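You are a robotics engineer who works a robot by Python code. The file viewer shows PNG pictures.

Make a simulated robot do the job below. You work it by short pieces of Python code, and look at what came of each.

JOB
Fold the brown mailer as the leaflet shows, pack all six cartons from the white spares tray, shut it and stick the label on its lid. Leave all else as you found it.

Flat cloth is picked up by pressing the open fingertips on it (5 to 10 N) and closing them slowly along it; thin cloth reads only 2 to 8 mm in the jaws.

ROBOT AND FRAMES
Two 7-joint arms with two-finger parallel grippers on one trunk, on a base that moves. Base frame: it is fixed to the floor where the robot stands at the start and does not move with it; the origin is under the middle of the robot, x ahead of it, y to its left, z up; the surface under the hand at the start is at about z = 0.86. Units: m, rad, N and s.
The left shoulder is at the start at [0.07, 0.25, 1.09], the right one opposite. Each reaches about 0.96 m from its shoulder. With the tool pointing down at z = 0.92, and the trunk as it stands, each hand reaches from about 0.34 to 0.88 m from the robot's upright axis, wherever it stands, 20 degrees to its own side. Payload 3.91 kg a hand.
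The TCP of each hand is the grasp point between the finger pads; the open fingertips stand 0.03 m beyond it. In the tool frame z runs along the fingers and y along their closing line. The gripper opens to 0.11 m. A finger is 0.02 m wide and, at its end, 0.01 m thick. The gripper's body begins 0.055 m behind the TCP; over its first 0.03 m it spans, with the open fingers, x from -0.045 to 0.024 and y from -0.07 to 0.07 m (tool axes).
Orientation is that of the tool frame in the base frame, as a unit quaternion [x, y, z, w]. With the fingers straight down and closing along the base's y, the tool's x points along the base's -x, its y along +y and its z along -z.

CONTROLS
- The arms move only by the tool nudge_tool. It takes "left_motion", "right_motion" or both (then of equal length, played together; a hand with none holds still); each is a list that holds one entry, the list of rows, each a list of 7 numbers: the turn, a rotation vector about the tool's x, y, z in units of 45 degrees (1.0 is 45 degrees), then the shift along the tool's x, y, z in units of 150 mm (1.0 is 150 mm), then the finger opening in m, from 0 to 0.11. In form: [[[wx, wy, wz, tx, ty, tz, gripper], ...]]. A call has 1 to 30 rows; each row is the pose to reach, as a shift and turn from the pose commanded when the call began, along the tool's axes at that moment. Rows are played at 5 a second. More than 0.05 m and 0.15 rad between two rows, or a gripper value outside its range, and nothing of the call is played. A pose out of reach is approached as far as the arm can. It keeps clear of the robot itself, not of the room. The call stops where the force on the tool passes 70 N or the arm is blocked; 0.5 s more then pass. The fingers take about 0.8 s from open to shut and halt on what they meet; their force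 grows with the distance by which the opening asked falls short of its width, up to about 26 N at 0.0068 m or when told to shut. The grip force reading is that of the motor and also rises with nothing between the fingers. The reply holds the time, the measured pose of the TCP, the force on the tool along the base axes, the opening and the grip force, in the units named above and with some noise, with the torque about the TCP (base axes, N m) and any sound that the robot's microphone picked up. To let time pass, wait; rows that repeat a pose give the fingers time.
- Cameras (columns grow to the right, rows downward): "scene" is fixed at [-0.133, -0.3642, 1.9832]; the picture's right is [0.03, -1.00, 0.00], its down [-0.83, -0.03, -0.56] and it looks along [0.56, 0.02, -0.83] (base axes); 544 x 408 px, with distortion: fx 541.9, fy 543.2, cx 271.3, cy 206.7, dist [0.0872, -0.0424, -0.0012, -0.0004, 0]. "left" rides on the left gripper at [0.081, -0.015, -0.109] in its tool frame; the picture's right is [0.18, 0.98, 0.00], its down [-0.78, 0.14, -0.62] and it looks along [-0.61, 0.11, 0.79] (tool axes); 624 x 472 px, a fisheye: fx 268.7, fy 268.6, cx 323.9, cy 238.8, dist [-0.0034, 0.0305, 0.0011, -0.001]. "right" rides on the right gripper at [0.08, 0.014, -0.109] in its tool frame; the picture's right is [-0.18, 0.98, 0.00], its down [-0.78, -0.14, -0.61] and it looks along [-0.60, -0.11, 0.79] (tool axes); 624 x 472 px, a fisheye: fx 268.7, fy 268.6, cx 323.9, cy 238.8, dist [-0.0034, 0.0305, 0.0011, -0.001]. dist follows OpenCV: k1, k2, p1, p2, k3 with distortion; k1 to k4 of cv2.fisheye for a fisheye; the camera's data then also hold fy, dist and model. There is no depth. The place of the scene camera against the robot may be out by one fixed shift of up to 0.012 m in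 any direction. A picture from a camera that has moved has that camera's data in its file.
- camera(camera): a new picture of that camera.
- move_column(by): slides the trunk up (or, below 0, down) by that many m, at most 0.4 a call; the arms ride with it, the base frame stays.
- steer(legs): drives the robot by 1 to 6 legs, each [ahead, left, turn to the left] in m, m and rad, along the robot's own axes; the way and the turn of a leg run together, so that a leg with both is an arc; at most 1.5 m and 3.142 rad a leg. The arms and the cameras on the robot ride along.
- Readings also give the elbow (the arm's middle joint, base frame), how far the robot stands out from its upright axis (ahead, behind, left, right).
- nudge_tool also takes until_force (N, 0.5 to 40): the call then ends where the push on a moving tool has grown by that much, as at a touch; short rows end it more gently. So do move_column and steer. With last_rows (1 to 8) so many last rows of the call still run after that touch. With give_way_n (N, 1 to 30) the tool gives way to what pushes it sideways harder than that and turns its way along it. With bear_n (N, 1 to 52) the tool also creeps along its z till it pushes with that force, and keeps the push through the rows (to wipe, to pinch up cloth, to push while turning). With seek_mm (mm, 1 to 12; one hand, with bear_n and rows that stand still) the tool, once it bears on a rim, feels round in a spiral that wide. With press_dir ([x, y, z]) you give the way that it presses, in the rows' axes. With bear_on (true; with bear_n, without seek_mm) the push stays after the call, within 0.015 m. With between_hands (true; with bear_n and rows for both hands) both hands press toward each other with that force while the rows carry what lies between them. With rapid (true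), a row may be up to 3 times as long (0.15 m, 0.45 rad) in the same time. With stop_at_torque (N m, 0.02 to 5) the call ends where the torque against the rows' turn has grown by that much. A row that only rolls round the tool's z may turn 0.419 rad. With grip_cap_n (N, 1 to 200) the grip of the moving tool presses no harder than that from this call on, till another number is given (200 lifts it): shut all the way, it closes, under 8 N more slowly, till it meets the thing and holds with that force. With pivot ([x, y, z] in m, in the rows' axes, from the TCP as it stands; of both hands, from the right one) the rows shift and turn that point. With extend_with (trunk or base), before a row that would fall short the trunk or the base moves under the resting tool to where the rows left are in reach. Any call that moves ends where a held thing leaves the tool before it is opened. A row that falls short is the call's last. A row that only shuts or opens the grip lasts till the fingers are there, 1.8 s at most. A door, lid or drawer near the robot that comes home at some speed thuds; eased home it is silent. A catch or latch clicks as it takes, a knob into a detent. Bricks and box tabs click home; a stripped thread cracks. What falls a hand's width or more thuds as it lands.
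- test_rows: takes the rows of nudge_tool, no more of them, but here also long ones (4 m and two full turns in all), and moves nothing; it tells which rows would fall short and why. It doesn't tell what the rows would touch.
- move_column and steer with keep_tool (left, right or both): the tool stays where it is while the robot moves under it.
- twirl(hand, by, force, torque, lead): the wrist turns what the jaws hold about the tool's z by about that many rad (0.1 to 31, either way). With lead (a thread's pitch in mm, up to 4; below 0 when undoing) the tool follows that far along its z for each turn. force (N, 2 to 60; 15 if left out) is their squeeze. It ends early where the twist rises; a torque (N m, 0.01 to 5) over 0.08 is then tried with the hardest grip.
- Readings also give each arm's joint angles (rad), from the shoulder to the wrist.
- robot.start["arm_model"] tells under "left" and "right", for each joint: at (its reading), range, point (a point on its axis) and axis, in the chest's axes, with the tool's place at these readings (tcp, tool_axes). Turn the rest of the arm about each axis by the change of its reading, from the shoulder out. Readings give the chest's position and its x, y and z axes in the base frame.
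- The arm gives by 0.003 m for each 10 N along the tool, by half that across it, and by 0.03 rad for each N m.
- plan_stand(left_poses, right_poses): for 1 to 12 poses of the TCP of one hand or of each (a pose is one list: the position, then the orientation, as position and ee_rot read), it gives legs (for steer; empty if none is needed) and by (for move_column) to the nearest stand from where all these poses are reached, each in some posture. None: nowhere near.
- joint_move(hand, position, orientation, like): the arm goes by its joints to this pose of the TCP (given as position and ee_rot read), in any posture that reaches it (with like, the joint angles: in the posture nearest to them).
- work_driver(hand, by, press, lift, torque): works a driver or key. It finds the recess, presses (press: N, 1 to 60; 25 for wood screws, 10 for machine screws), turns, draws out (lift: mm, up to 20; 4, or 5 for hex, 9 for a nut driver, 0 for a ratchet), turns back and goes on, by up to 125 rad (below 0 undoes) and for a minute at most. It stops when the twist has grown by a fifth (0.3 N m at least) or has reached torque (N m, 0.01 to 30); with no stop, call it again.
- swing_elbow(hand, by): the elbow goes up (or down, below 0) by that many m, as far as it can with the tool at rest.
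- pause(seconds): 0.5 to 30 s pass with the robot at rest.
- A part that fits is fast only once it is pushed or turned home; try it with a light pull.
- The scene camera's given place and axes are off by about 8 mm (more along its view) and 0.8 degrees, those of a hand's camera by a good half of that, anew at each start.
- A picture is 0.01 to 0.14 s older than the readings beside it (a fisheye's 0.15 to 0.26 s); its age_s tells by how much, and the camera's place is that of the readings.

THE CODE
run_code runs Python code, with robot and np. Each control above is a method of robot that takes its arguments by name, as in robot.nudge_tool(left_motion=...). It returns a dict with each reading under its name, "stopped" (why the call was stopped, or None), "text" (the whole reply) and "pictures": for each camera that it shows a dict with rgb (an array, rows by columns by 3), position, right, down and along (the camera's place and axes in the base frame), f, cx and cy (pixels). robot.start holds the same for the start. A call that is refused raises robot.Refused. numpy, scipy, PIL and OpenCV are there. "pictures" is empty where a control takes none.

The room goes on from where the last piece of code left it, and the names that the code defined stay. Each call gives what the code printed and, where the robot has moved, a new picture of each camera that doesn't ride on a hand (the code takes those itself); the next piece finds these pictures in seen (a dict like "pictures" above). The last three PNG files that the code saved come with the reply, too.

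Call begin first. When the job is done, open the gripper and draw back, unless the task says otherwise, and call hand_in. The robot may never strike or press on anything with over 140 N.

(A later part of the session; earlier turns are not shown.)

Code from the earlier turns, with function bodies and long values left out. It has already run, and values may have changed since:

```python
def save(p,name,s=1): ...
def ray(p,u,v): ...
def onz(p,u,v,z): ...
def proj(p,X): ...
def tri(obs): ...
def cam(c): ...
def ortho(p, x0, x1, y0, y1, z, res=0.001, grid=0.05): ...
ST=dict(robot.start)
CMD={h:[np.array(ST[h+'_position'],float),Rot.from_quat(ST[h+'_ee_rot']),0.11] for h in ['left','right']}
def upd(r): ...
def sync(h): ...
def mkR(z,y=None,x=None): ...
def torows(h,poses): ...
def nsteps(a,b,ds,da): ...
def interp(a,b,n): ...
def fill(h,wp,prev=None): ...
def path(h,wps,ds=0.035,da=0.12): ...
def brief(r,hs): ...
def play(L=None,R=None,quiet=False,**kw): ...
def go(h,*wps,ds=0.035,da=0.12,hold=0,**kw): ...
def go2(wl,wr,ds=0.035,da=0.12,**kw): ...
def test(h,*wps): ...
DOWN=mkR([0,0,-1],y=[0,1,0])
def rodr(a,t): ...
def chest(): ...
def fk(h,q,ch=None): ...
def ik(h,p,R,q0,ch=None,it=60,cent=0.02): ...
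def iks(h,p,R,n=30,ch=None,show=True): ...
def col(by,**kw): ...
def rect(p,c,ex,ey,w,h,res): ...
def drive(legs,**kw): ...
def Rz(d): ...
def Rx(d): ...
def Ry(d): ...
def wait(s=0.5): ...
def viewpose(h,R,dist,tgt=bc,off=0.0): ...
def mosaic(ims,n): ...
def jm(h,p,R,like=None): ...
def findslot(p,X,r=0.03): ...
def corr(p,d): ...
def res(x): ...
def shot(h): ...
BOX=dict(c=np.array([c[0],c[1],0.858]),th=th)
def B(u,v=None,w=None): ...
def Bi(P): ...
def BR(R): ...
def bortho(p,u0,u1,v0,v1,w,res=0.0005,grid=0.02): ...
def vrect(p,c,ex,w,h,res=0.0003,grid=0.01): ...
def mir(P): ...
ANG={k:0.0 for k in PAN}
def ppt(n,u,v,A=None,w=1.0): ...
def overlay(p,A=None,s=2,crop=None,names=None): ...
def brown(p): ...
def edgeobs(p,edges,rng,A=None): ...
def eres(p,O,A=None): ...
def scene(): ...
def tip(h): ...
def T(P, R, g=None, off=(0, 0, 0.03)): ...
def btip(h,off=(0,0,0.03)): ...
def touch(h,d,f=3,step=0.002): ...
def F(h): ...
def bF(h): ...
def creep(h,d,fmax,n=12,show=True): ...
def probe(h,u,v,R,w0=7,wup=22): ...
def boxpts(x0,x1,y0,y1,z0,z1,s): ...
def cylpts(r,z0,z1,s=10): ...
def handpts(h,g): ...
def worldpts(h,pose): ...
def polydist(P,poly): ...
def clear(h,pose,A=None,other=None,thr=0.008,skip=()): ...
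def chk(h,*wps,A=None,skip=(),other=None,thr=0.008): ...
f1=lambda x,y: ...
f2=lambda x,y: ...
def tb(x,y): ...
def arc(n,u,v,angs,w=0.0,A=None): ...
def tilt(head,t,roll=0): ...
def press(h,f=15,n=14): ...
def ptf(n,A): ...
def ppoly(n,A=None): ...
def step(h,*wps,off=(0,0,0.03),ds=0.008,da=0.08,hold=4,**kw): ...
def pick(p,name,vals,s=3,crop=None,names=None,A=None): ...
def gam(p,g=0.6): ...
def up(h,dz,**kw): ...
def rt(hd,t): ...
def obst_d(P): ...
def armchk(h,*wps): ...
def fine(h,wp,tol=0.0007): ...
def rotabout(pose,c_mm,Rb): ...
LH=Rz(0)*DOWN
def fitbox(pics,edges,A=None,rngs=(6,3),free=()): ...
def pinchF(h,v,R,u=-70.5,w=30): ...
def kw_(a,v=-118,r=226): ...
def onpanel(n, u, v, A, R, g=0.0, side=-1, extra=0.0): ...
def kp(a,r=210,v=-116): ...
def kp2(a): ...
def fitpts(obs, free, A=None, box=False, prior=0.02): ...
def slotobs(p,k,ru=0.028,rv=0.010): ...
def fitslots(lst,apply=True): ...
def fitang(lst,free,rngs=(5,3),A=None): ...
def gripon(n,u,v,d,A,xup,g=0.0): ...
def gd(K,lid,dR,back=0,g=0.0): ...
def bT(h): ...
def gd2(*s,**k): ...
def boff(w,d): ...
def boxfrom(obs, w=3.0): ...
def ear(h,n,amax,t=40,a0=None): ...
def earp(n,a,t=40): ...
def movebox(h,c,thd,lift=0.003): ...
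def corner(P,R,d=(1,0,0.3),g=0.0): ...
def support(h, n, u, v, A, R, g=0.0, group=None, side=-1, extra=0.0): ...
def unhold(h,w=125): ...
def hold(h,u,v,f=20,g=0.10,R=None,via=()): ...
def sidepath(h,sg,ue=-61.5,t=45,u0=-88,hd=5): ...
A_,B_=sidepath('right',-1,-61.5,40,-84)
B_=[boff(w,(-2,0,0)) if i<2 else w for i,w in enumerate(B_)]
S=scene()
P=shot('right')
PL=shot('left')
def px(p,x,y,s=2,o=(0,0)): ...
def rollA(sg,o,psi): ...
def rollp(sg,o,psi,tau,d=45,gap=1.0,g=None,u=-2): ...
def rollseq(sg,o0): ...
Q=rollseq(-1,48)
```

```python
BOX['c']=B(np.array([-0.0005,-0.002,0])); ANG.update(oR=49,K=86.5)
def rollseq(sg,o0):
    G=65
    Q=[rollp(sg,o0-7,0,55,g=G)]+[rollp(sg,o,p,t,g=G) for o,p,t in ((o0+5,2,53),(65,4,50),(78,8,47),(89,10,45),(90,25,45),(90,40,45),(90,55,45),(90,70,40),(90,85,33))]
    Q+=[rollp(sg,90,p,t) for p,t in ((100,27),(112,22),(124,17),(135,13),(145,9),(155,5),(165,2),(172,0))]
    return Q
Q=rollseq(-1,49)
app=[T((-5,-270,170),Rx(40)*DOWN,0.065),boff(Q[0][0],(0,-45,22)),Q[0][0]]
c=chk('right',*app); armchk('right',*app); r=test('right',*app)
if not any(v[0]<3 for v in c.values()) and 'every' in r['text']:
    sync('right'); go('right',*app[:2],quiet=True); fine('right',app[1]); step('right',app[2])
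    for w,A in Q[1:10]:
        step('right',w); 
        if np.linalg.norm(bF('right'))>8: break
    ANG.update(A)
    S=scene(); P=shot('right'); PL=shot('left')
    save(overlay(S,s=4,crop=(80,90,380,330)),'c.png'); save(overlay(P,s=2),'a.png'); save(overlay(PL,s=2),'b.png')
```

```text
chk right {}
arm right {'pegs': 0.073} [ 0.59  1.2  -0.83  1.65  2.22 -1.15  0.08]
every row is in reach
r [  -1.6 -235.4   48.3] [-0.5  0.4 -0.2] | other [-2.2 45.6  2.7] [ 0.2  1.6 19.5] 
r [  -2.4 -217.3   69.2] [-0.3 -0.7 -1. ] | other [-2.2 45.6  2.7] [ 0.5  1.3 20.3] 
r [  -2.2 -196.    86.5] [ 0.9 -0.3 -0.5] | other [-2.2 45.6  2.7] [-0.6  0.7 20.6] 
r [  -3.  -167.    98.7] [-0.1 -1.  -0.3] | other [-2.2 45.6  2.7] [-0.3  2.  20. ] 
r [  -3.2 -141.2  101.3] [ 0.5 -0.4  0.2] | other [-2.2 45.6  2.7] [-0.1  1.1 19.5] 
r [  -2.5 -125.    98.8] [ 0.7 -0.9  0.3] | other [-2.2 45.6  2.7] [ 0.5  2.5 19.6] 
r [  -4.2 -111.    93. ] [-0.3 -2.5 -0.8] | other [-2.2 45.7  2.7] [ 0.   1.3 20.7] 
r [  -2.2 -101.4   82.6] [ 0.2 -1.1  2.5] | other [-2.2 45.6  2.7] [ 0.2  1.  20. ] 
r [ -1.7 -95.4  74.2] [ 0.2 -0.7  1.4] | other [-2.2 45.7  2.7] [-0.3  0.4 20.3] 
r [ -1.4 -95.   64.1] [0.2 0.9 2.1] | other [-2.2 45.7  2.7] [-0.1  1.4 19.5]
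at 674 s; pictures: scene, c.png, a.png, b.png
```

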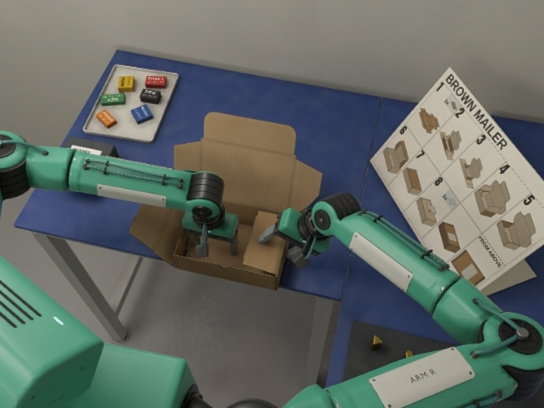

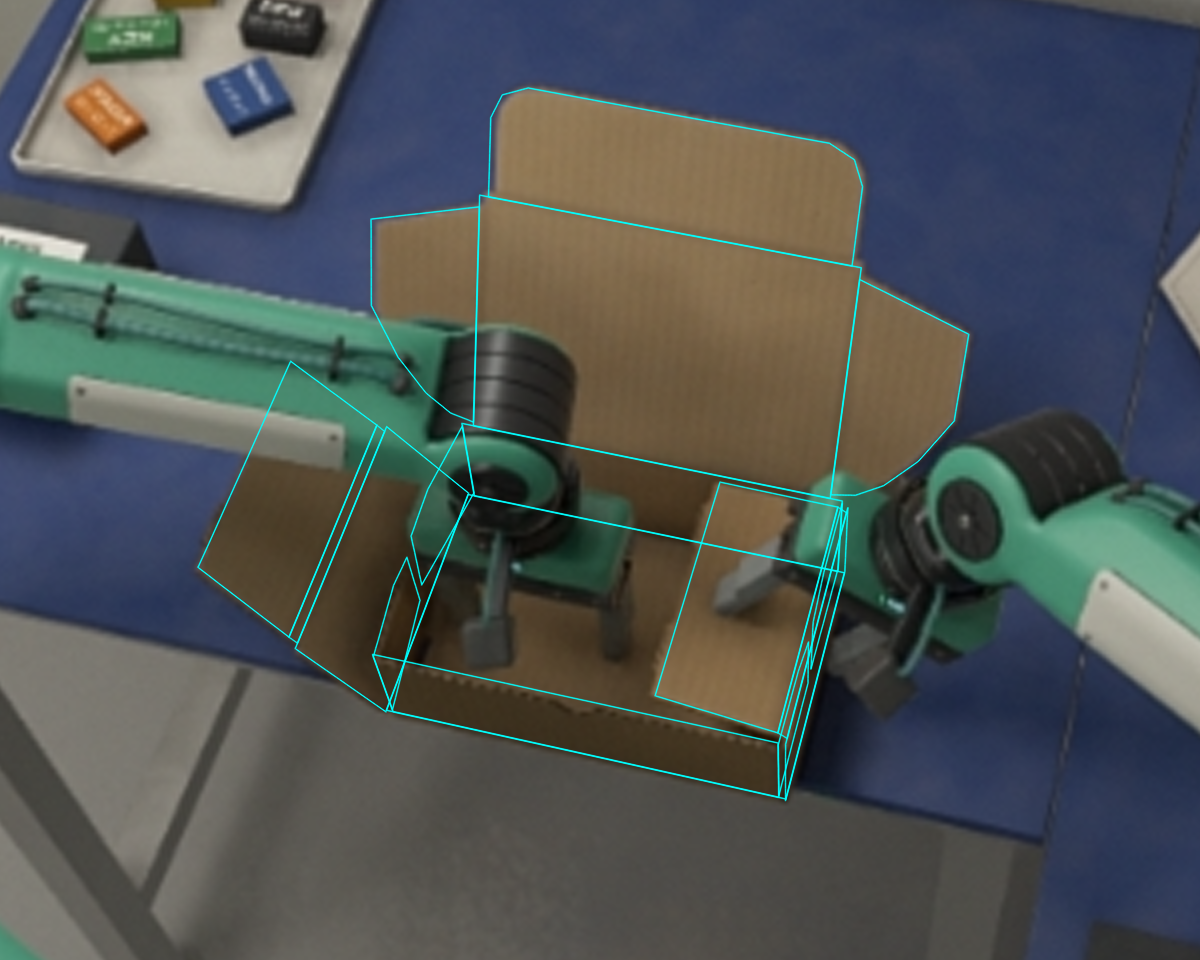

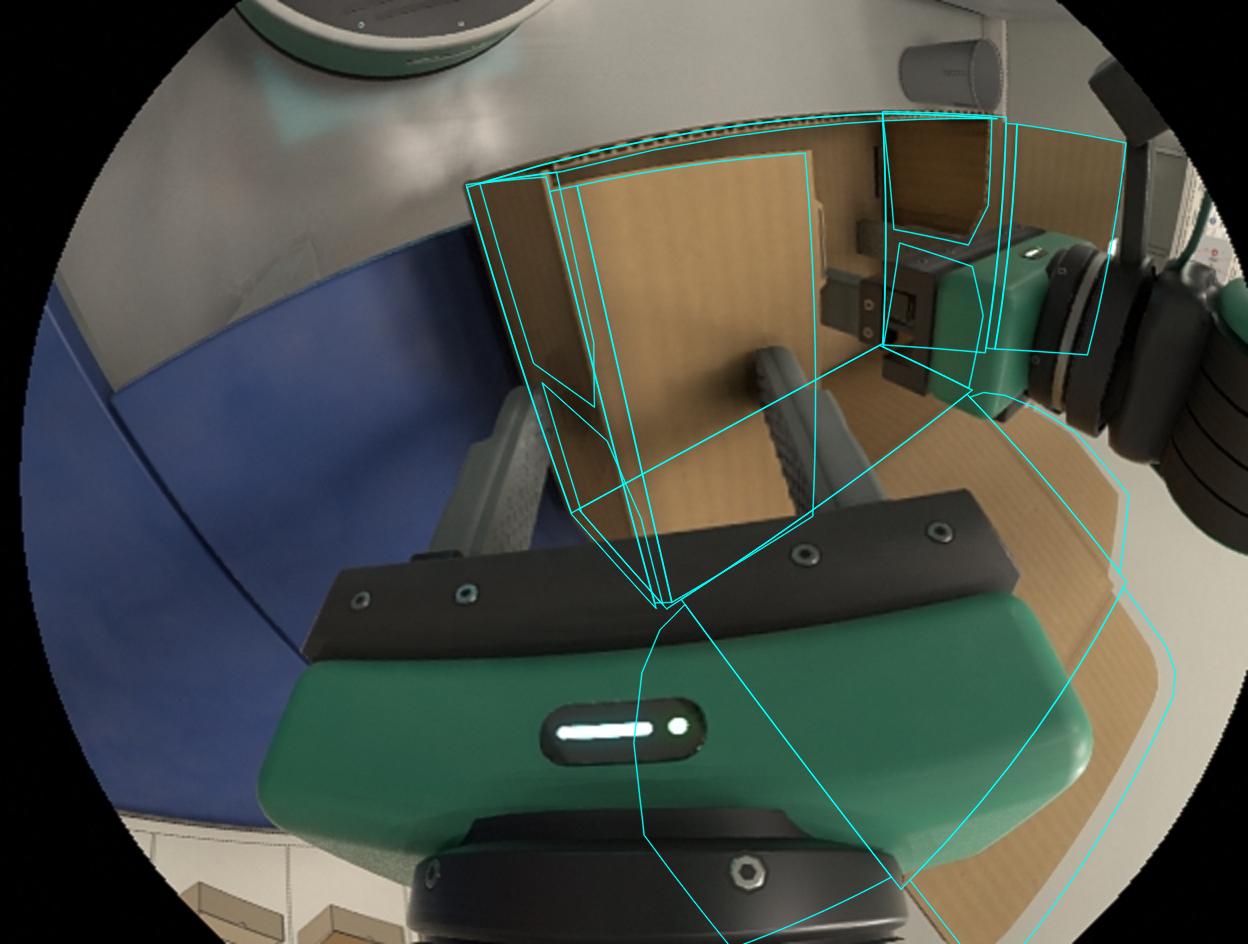

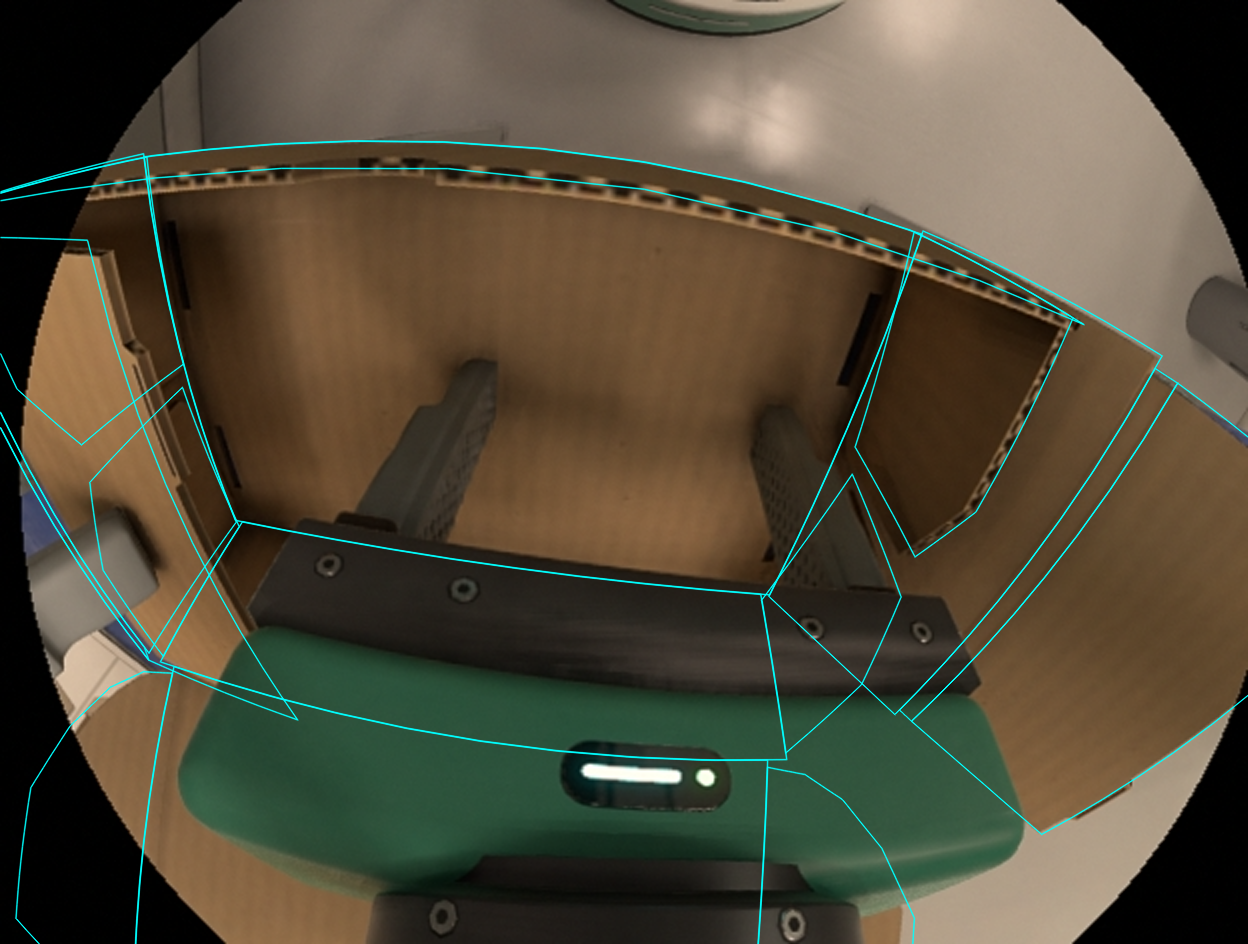

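```python
def gstep(h,w,hold=4,**kw):
    g0=CMD[h][2]; P=path(h,[(w[0],w[1],g0)],0.012,0.1); P+=[w]*hold
    r=play(**{h[0].upper():P},quiet=True,**kw); o='left' if h=='right' else 'right'
    snd=[l for l in r['text'].split('\n') if not l.startswith(('time','left','right','trunk travel','robot x','stands out','chest'))]
    print(h[0],btip(h),bF(h),'w',ST[h+'_width'],'g',ST[h+'_grasp_force'],'| other',btip(o),bF(o),snd if snd else ''); return r
for w,A in Q[10:16]:
    gstep('right',w)
    if np.linalg.norm(bF('right'))>9: break
ANG.update(A)
S=scene(); P=shot('right'); PL=shot('left')
save(overlay(P,s=2,names=['oR','iR','F','K']),'a.png'); save(gam(PL)['rgb'][50:350,:300],'b.png',3)
```

```text
r [ -3.8 -94.3  55.9] [1.9 1.  2.3] w 0.0593 g 1.1 | other [-2.2 45.6  2.7] [ 0.1  1.  20. ] 
r [ -2.9 -94.5  49.1] [-1.1  1.5  1.3] w 0.0557 g 0.6 | other [-2.2 45.7  2.7] [ 0.6  1.8 19.6] 
r [ -1.6 -96.4  42.1] [-0.4  1.   1.8] w 0.0495 g 0.7 | other [-2.2 45.7  2.7] [ 0.2  1.2 18.8] 
r [ -2.1 -99.7  37.4] [1.6 1.2 2.2] w 0.043 g 0.9 | other [-2.2 45.7  2.7] [ 0.1  1.9 20. ] 
r [  -3.5 -101.5   34.3] [-1.5  1.5  1.4] w 0.0373 g 1.0 | other [-2.2 45.7  2.7] [ 0.9 -0.1 18.7] 
r [  -2.6 -104.9   31.2] [ 1.3  1.3 -1. ] w 0.0303 g 1.1 | other [-2.2 45.6  2.7] [ 0.4 -0.2 18.9]
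at 684 s; pictures: scene, a.png, b.png
```

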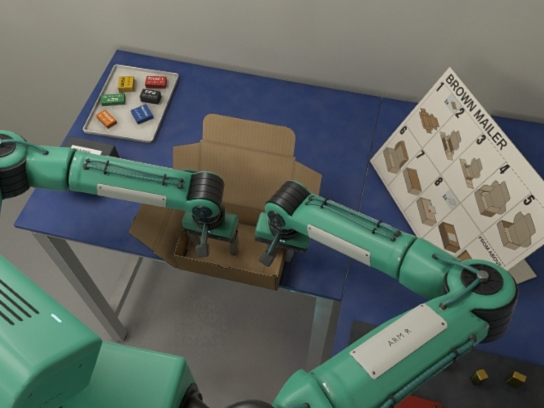

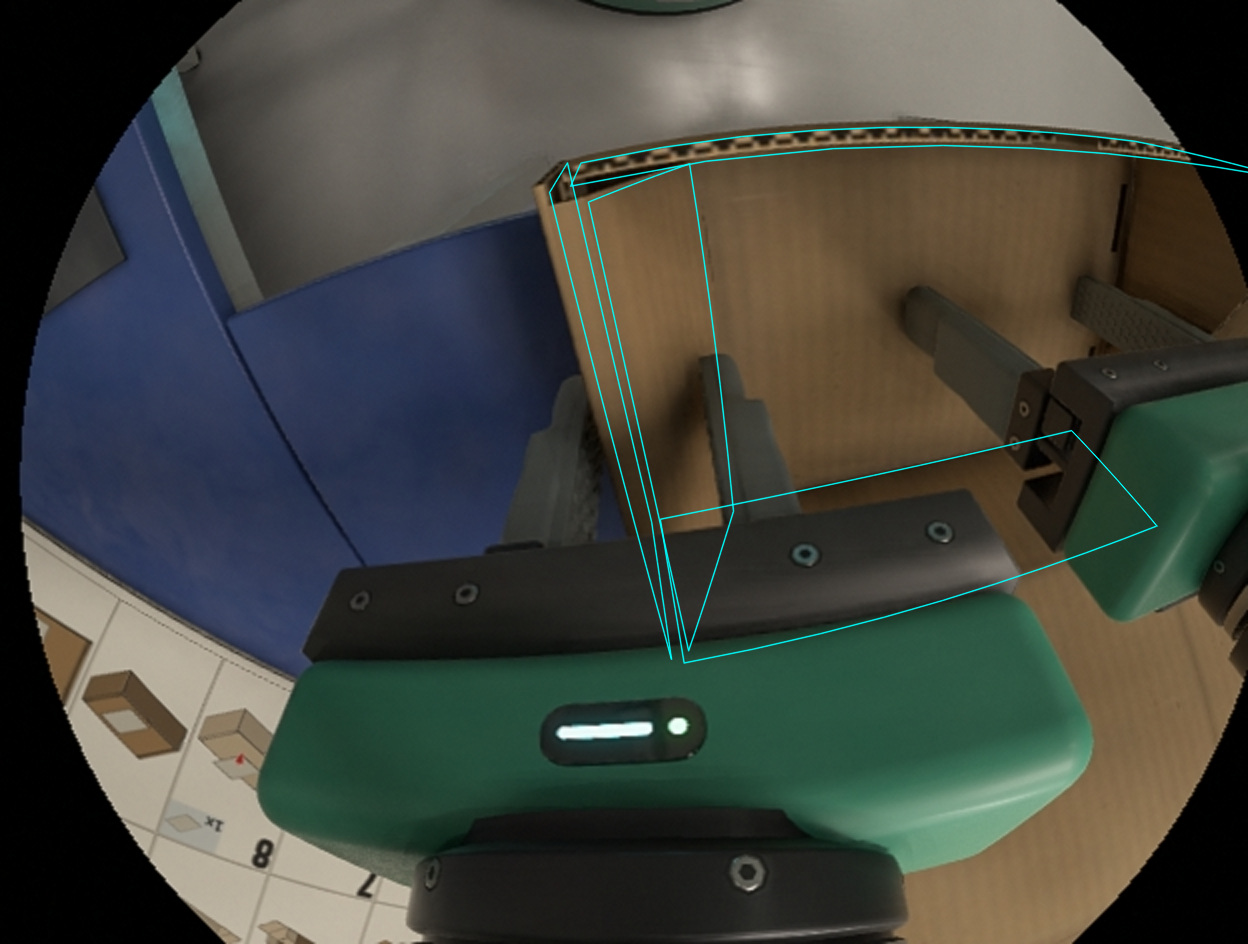

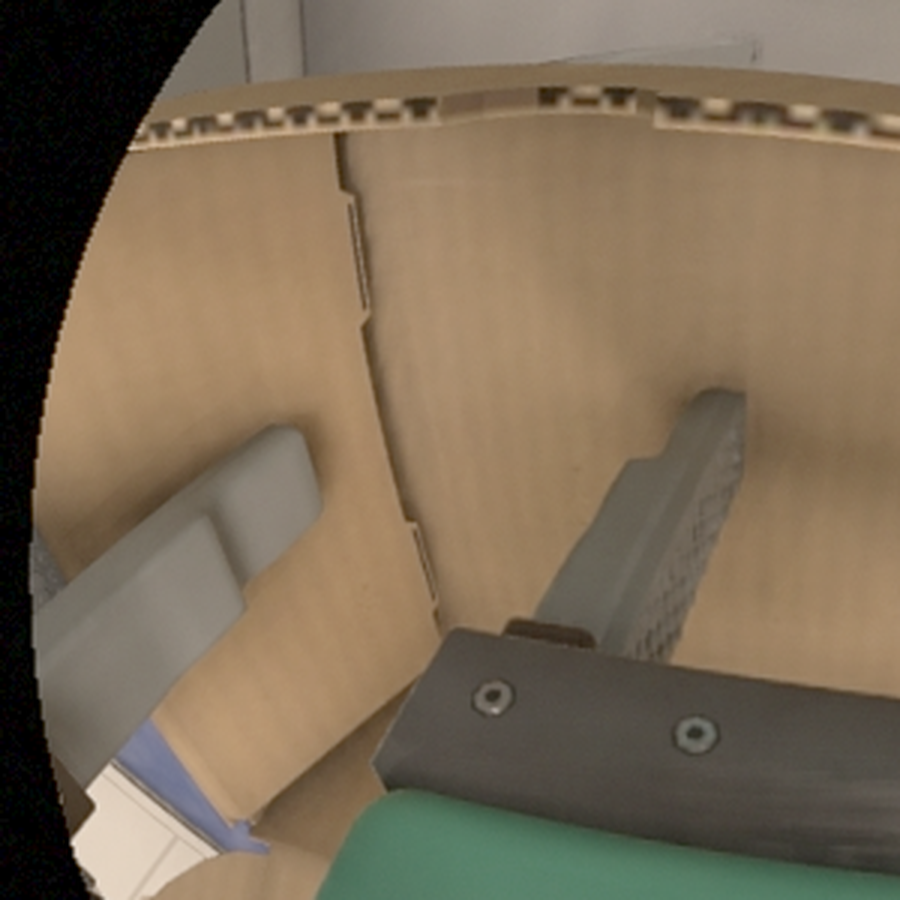

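```python
for w,A in Q[16:]:
    gstep('right',boff(w,(0,0.7,0)))
gstep('right',T((-2,-112.7,27),LH,0.012))
gstep('right',T((-2,-113.5,26),LH,0.008))
ANG.update(rollA(-1,90,180))
P=shot('right'); PL=shot('left')
save(overlay(P,s=2,names=['oR','iR','F','K']),'a.png'); save(gam(PL)['rgb'][50:350,:300],'b.png',3)
```

```text
r [  -3.9 -106.1   28.8] [-0.3  5.5  1.5] w 0.0232 g 2.2 | other [-2.2 45.7  2.7] [ 0.2 -1.3 19.8] 
r [  -3.9 -107.2   29.3] [-1.   6.4  5.3] w 0.0218 g 15.4 | other [-2.2 45.7  2.7] [ 0.5 -0.9 18.4] 
r [  -2.5 -109.8   30.1] [-1.6  7.6  8.3] w 0.0202 g 22.0 | other [-2.3 45.5  2.7] [ 1.3 -1.7 18.8] 
r [  -2.5 -110.    30.1] [-1.6 11.  11.1] w 0.0201 g 21.0 | other [-2.3 45.5  2.7] [ 1.4 -2.5 18.2]
at 690 s; pictures: scene, a.png, b.png
```

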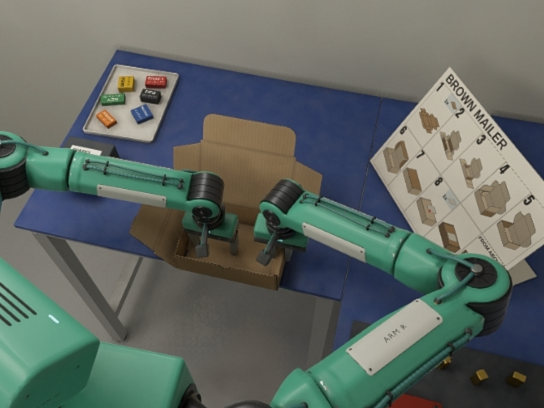

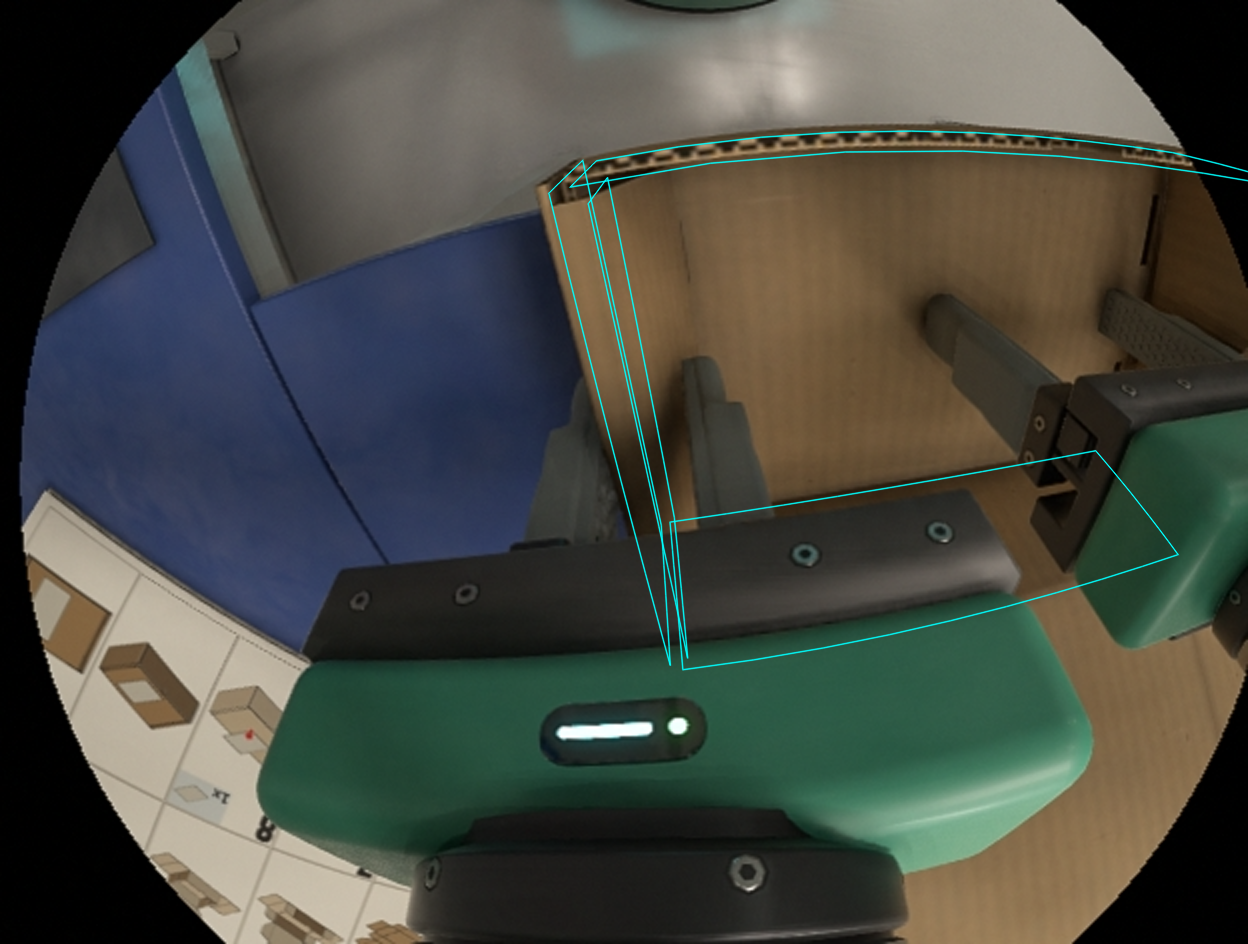

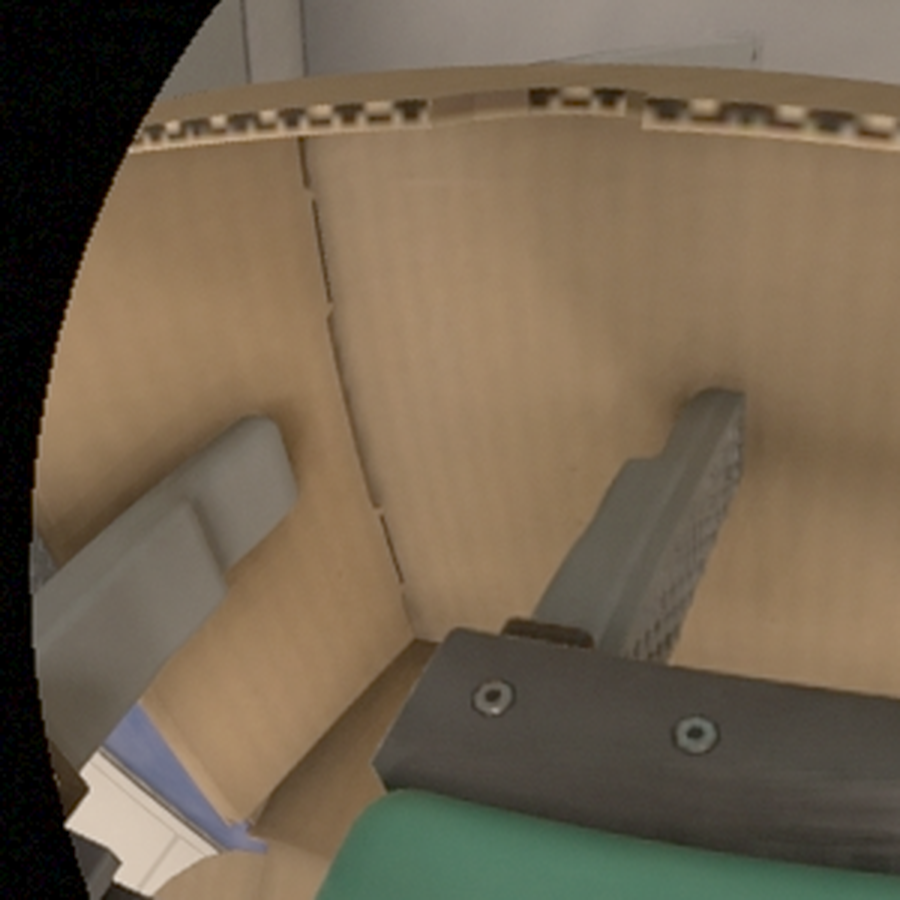

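```python
gstep('right',T((-2,-110.5,30.5),LH,0.008))
P=shot('right'); PL=shot('left')
save(gam(P,0.7)['rgb'][60:180,240:380],'a.png',8)
save(bortho(gam(PL),-0.08,0.08,-0.14,-0.04,0.003,0.0002,0.01),'b.png')
```

```text
r [  -2.5 -110.2   30.2] [-0.8  2.6  0.5] w 0.0197 g 21.0 | other [-2.2 45.4  2.7] [ 0.7 -0.3 20.6]
at 692 s; pictures: scene, a.png, b.png
```

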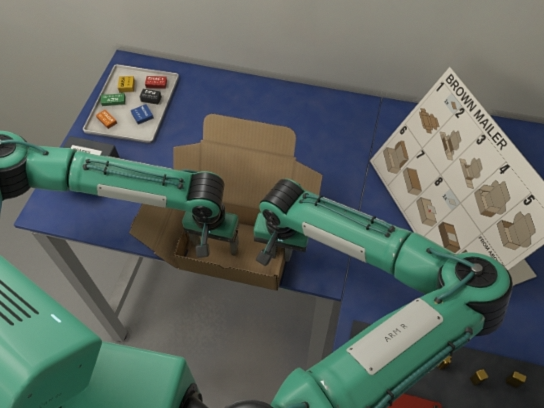

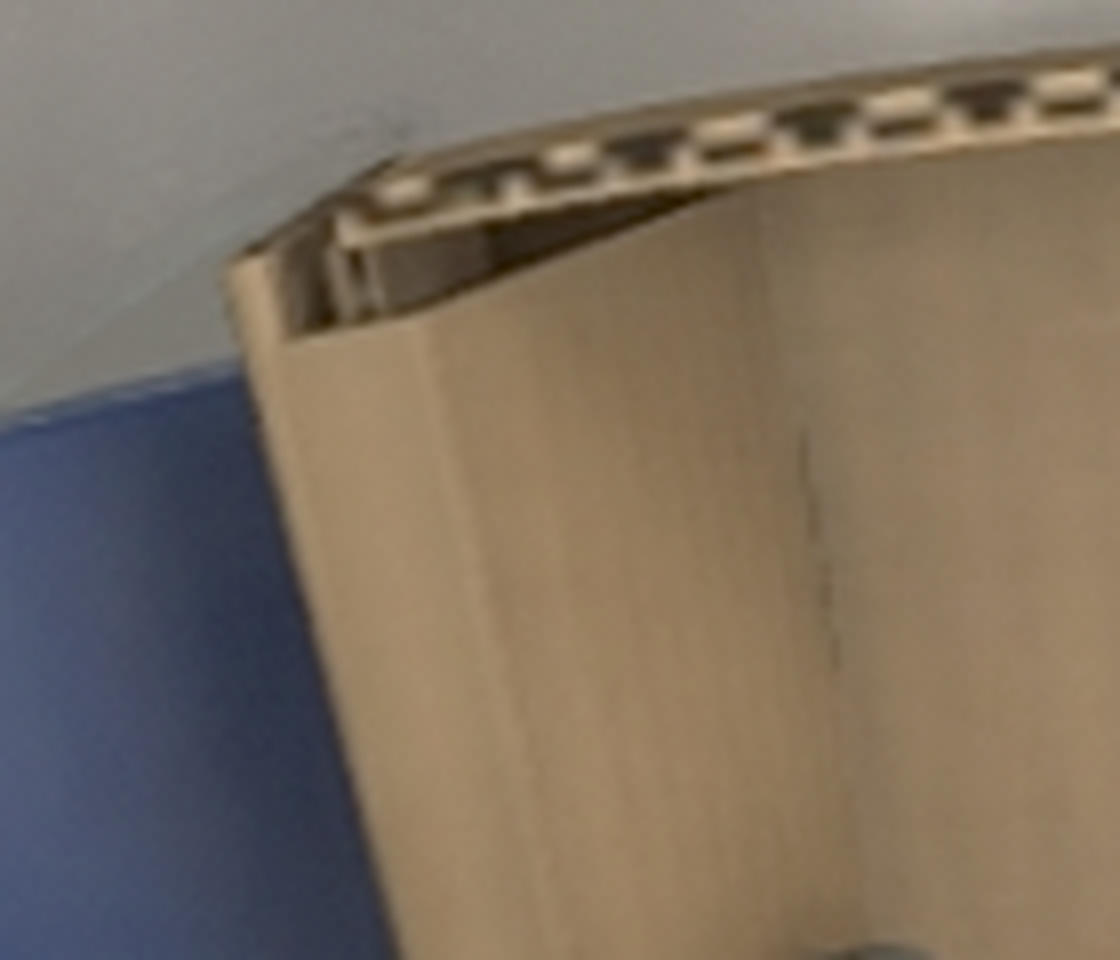

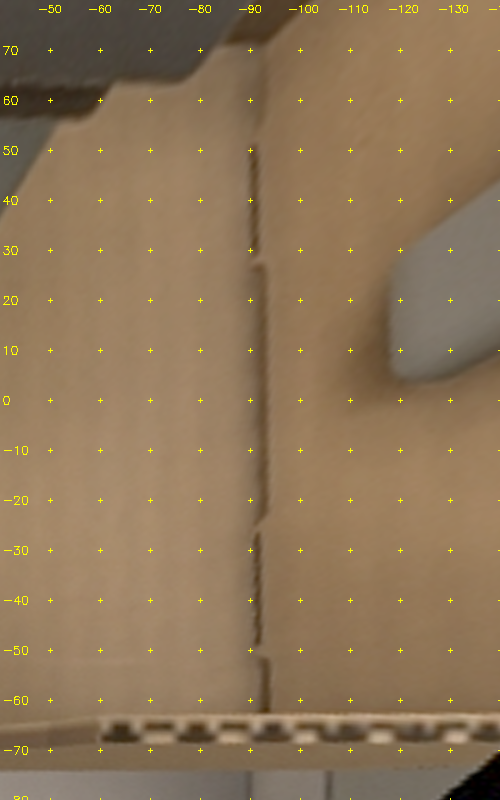

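```python
gstep('right',T((-2,-107.5,30.5),LH,0.025))
gstep('right',T((-2,-104.5,24),LH,0.031))
gstep('right',T((-2,-103,15),LH,0.035))
gstep('right',T((-2,-103,8),LH,0.035))
gstep('right',T((-2,-105,8),LH,0.029))
gstep('right',T((-2,-107,8),LH,0.024))
gstep('right',T((-2,-108.5,8),LH,0.018))
PL=shot('left');save(bortho(gam(PL),-0.08,0.08,-0.14,-0.04,0.003,0.0002,0.01),'b.png')
```

```text
r [  -2.2 -108.2   30.7] [-1.2  0.2  0.1] w 0.0246 g 0.4 | other [-2.2 45.4  2.7] [-1.3  0.1 20. ] 
r [  -2.6 -103.8   23.7] [ 0.1 -0.3  1.1] w 0.0311 g 0.5 | other [-2.2 45.4  2.7] [-0.3  1.1 19.8] 
r [  -3.8 -102.7   14.7] [-0.6 -0.6 -0.1] w 0.0352 g 0.5 | other [-2.2 45.4  2.7] [-1.1  1.1 19.2] 
r [  -2.8 -103.1    7.9] [0.2 1.  0.3] w 0.0352 g 0.5 | other [-2.2 45.4  2.7] [-0.   0.6 20.8] 
r [  -1.7 -105.8    7.9] [-0.9  1.1 -0.2] w 0.0292 g 0.6 | other [-2.2 45.4  2.7] [-0.8 -0.1 21. ] 
r [  -3.4 -106.9    8.3] [2.1 2.2 1.4] w 0.0252 g 6.7 | other [-2.2 45.3  2.7] [-0.8  0.7 19.7] 
r [  -2.  -109.1    8.7] [1.7 1.  3.2] w 0.0201 g 8.1 | other [-2.2 45.4  2.7] [ 0.   0.  19.7]
at 701 s; pictures: scene, b.png
```

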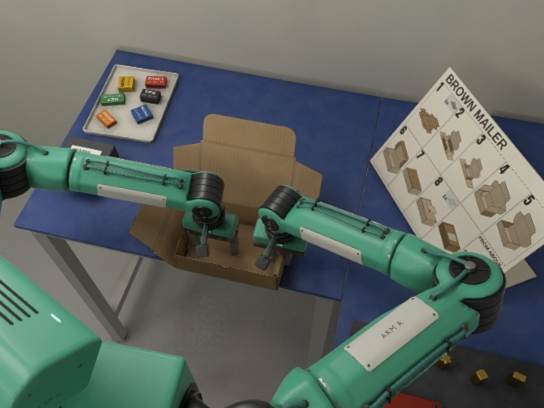

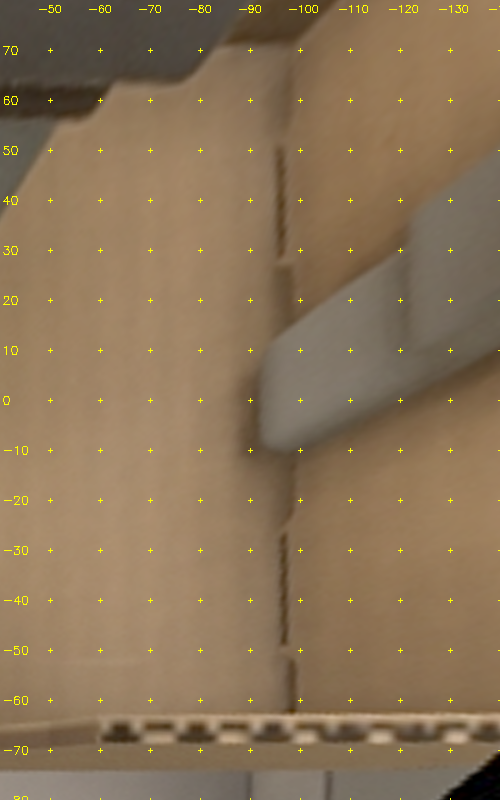

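```python
gstep('right',T((-2,-110.5,9),LH,0.014))
gstep('right',T((-2,-112.3,9.5),LH,0.009))
gstep('right',T((-2,-113.3,10),LH,0.0))
PL=shot('left');save(bortho(gam(PL),-0.08,0.08,-0.14,-0.04,0.003,0.0002,0.01),'b.png')
P=shot('right'); save(overlay(P,s=2,names=['oR','iR','F','K']),'a.png')
```

```text
r [  -2.3 -111.6    8.9] [0.8 0.2 1.6] w 0.0151 g 5.1 | other [-2.2 45.4  2.7] [-0.2  1.4 20.6] 
r [  -1.8 -114.1    8.6] [ 1.2 -1.5  0. ] w 0.0091 g 7.7 | other [-2.2 45.9  2.7] [-0.4  3.2 20.1] 
r [  -1.8 -114.2    8.6] [1.9 1.8 0.7] w 0.0088 g 26.3 | other [-2.2 45.9  2.7] [-0.6  1.7 20. ]
at 706 s; pictures: scene, b.png, a.png
```

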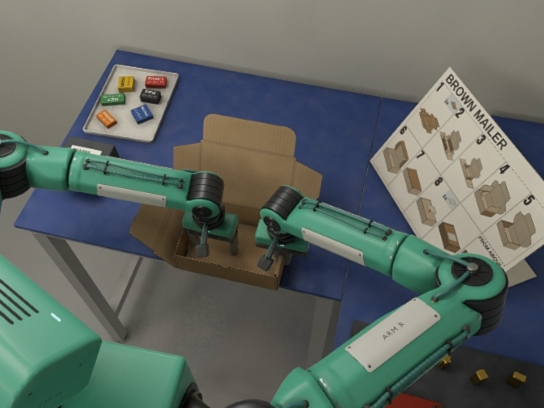

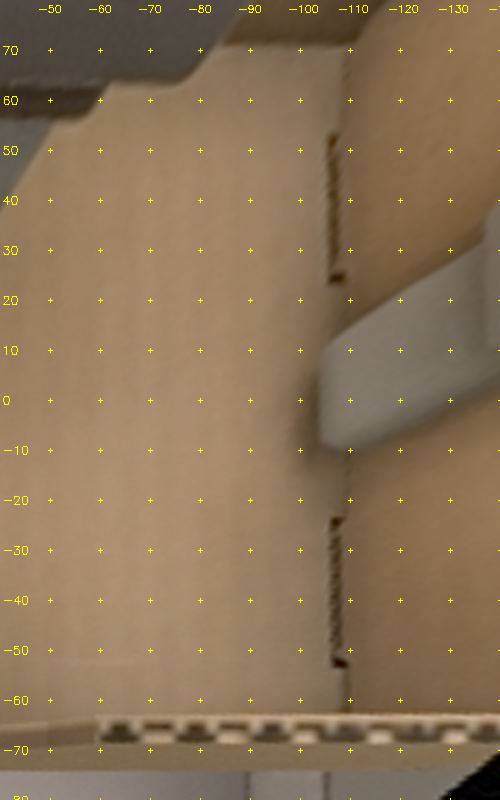

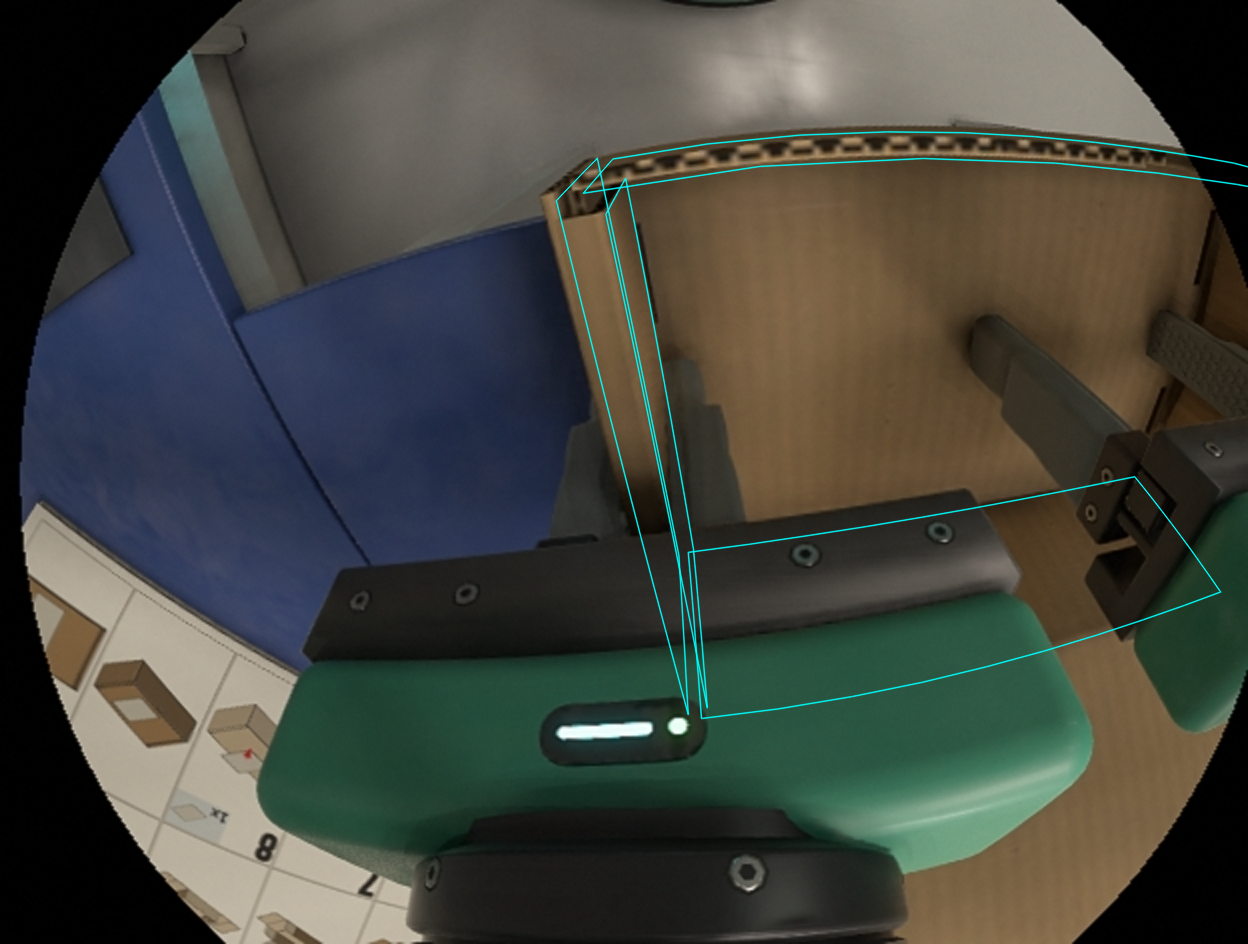

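```python
LOG=[]
_upd=upd
def upd(r):
    _upd(r); LOG.append(r.get('text',''))
    for k in r:
        if k not in robot.start and k not in ('taken',) and 'allow a turn' not in k: print('   >>',k,r[k])
print([k for k in ST if k not in robot.start]); print({k:ST[k] for k in ST if k not in robot.start})
r=gstep('right',T((-2,-114,10),LH,0.016))
r=gstep('right',T((-2,-112,10),LH,0.03))
print(r['text'])
PL=shot('left');save(bortho(gam(PL),-0.08,0.08,-0.14,-0.04,0.003,0.0002,0.01),'b.png')
P=shot('right'); save(overlay(P,s=2,names=['oR','iR','F','K']),'a.png')
```

```text
["right joints allow a turn about the tool's z of", "left joints allow a turn about the tool's z of", 'left_mean force', 'right_mean force', 'stopped in row 14 (right hand)', 'stopped in row 9 (right hand)', 'right hand out of reach, approached as far as the arm can']
{"right joints allow a turn about the tool's z of": [1.745, -4.189], "left joints allow a turn about the tool's z of": [4.363, -1.571], 'left_mean force': [-0.85, 1.64, 20.47], 'right_mean force': [2.54, 1.47, -0.15], 'stopped in row 14 (right hand)': "the force on the tool changed by as much as was asked; the commanded pose now lies on the row's line, as far along as the tool got", 'stopped in row 9 (right hand)': "the force on the tool changed by as much as was asked; the commanded pose now lies on the row's line, as far along as the tool got", 'right hand out of reach, approached as far as the arm can': 'row 5 (row 5: joint 4 at its end (1 is at the shoulder); short by 0.015 m and 0.122 rad)'}
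   >> left_mean force [-0.42, 1.92, 19.98]
   >> right_mean force [-0.04, -0.13, 0.18]
   >> heard click, click
r [  -3.1 -115.1    9.9] [-0.5  0.3  0.5] w 0.0159 g 0.0 | other [-2.3 45.8  2.7] [-0.3  1.7 19.7] ['heard: click, click']
   >> left_mean force [-0.34, 2.15, 19.68]
   >> right_mean force [0.17, -0.26, -0.31]
r [  -3.7 -113.3    9.8] [ 0.1  0.5 -0.2] w 0.03 g 0.1 | other [-2.3 45.8  2.7] [-0.7  1.4 20. ] 
time: 708.9
left_position: [0.4645, -0.1988, 0.8927]
left_ee_rot: [0.109, 0.994, 0.0, 0.0]
left_wrist_force: [-0.4, 1.5, 20.0]
left_mean force: [-0.34, 2.15, 19.68]
left_torque: [-0.04, 0.07, 0.01]
left_width: 0.0799
left_grasp_force: 0.0
left_joint angles: [1.431, 0.194, -1.778, 1.604, 1.419, -1.342, 1.398]
left_elbow: [0.4557, 0.1638, 1.1711]
right_position: [0.4302, -0.3543, 0.8998]
right_ee_rot: [0.103, 0.995, 0.001, 0.003]
right_wrist_force: [0.2, 0.5, -0.2]
right_mean force: [0.17, -0.26, -0.31]
right_torque: [-0.03, 0.01, 0.01]
right_width: 0.03
right_grasp_force: 0.1
right_joint angles: [1.478, 0.798, -1.829, 1.922, 1.384, -1.286, 1.194]
right_elbow: [0.2144, -0.6364, 1.1959]
right joints allow a turn about the tool's z of: [1.745, -4.189]
trunk travel left (down, up): [-0.663, 0.277]
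robot x, y, heading: [-0.0513, -0.0575, -0.174]
stands out: [0.576, 0.29, 0.375, 0.601]
chest position: [-0.0468, -0.0627, 1.2291]
chest axes: [[0.985, -0.1723, -0.0025], [0.1723, 0.9851, 0.0007], [0.0024, -0.0011, 1.0]]
   >> left_mean force [-0.14, 1.34, 19.9]
   >> right_mean force [-0.3, 0.18, -0.29]
   >> left_mean force [-0.25, 1.81, 19.67]
   >> right_mean force [0.29, 0.06, 0.06]
at 710 s; pictures: scene, b.png, a.png
```

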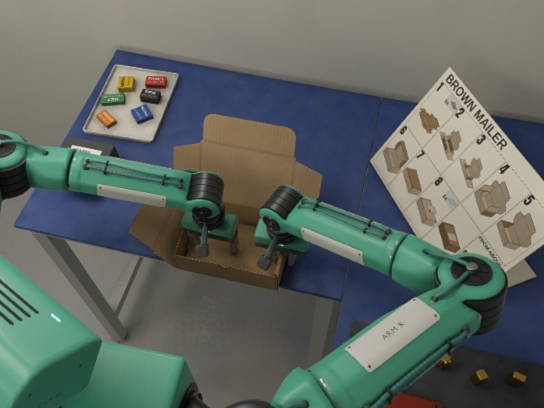

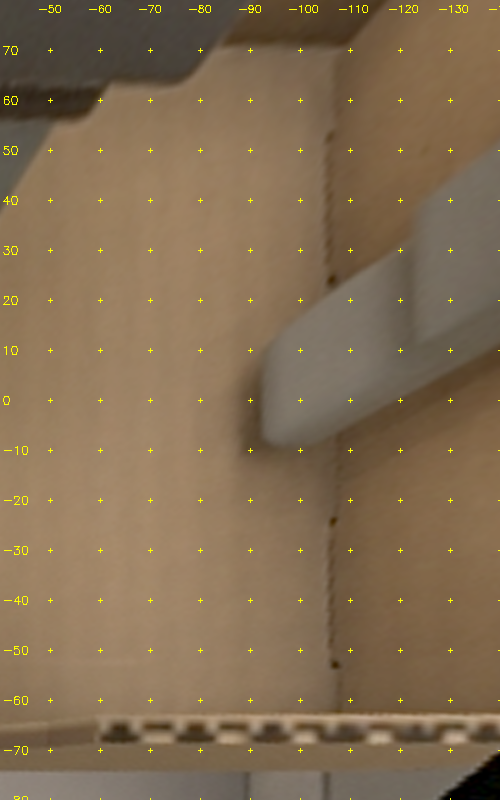

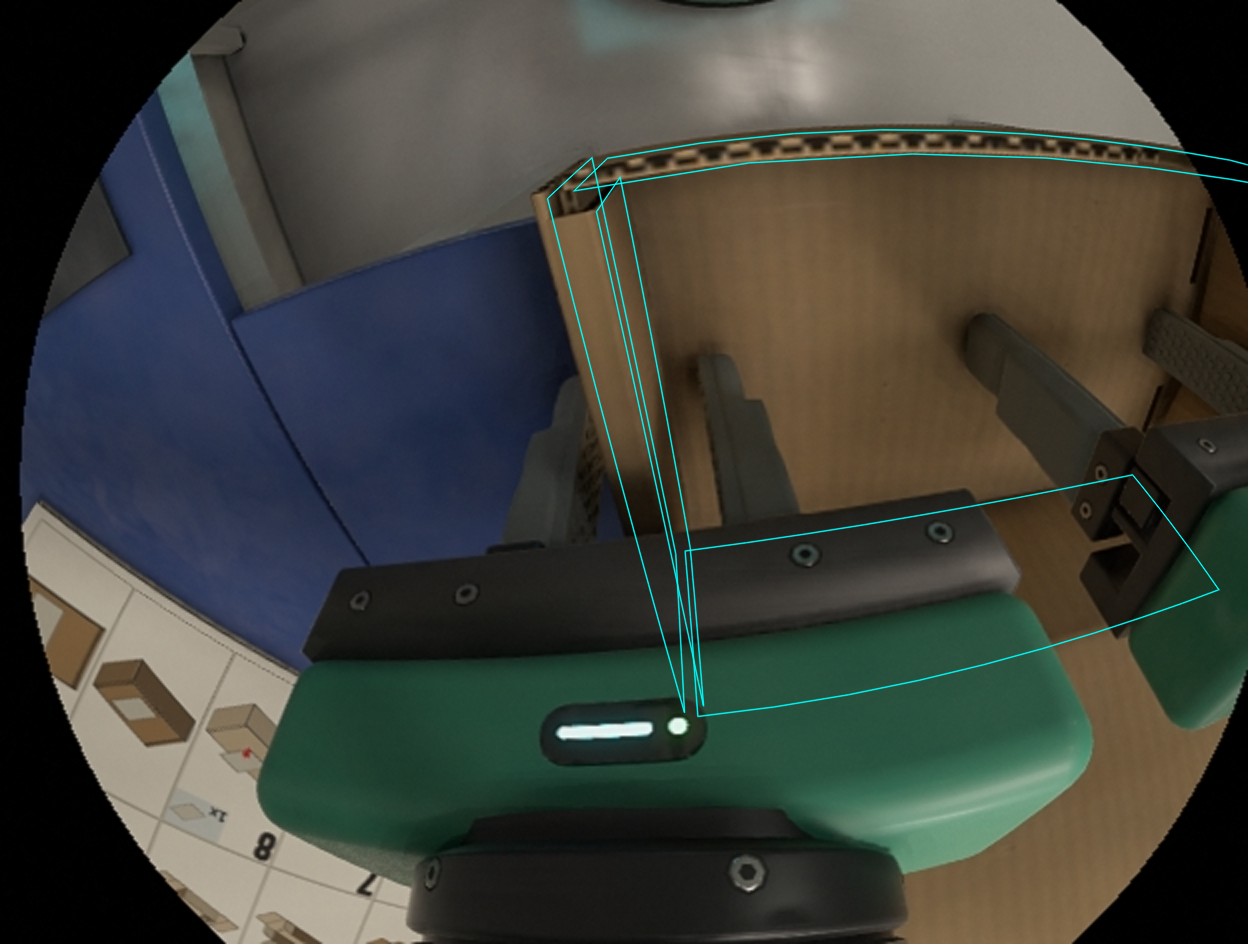

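```python
def upd(r):
    _upd(r); LOG.append(r.get('text',''))
    for h in ('left','right'):
        if h+'_mean force' in r: ST[h+'_wrist_force']=r[h+'_mean force']
    if 'heard' in r: print('   >> HEARD',r['heard'])
sync('right'); go('right',T((-3,-113,110),LH,0.03),ds=0.015,quiet=True)
unhold('left',150)
go('left',T((-10,150,190),LH,0.065),T((-10,195,175),Rx(-25)*DOWN,0.065),quiet=True)
hold('right',0,-45,g=0.08)
S=scene(); P=shot('right'); PL=shot('left')
save(overlay(S,s=4,crop=(80,90,380,330)),'c.png'); save(overlay(P,s=2),'a.png'); save(overlay(PL,s=2),'b.png')
```

```text
chk right {}
R p=[ 0.4483 -0.2887  0.8937] err=[ 0.2 -0.5 12.7] ae=0.001 F=[-3.81, -3.25, 25.18] T=[0.02, 0.09, 0.03] w=0.0795 g=0.2
right joints allow a turn about the tool's z of: [1.745, -4.189]
press [  0.3 -45.5   3.7] [-3.1 -4.  25.2] [0.02, 0.09, 0.03]
at 730 s; pictures: scene, c.png, a.png, b.png
```

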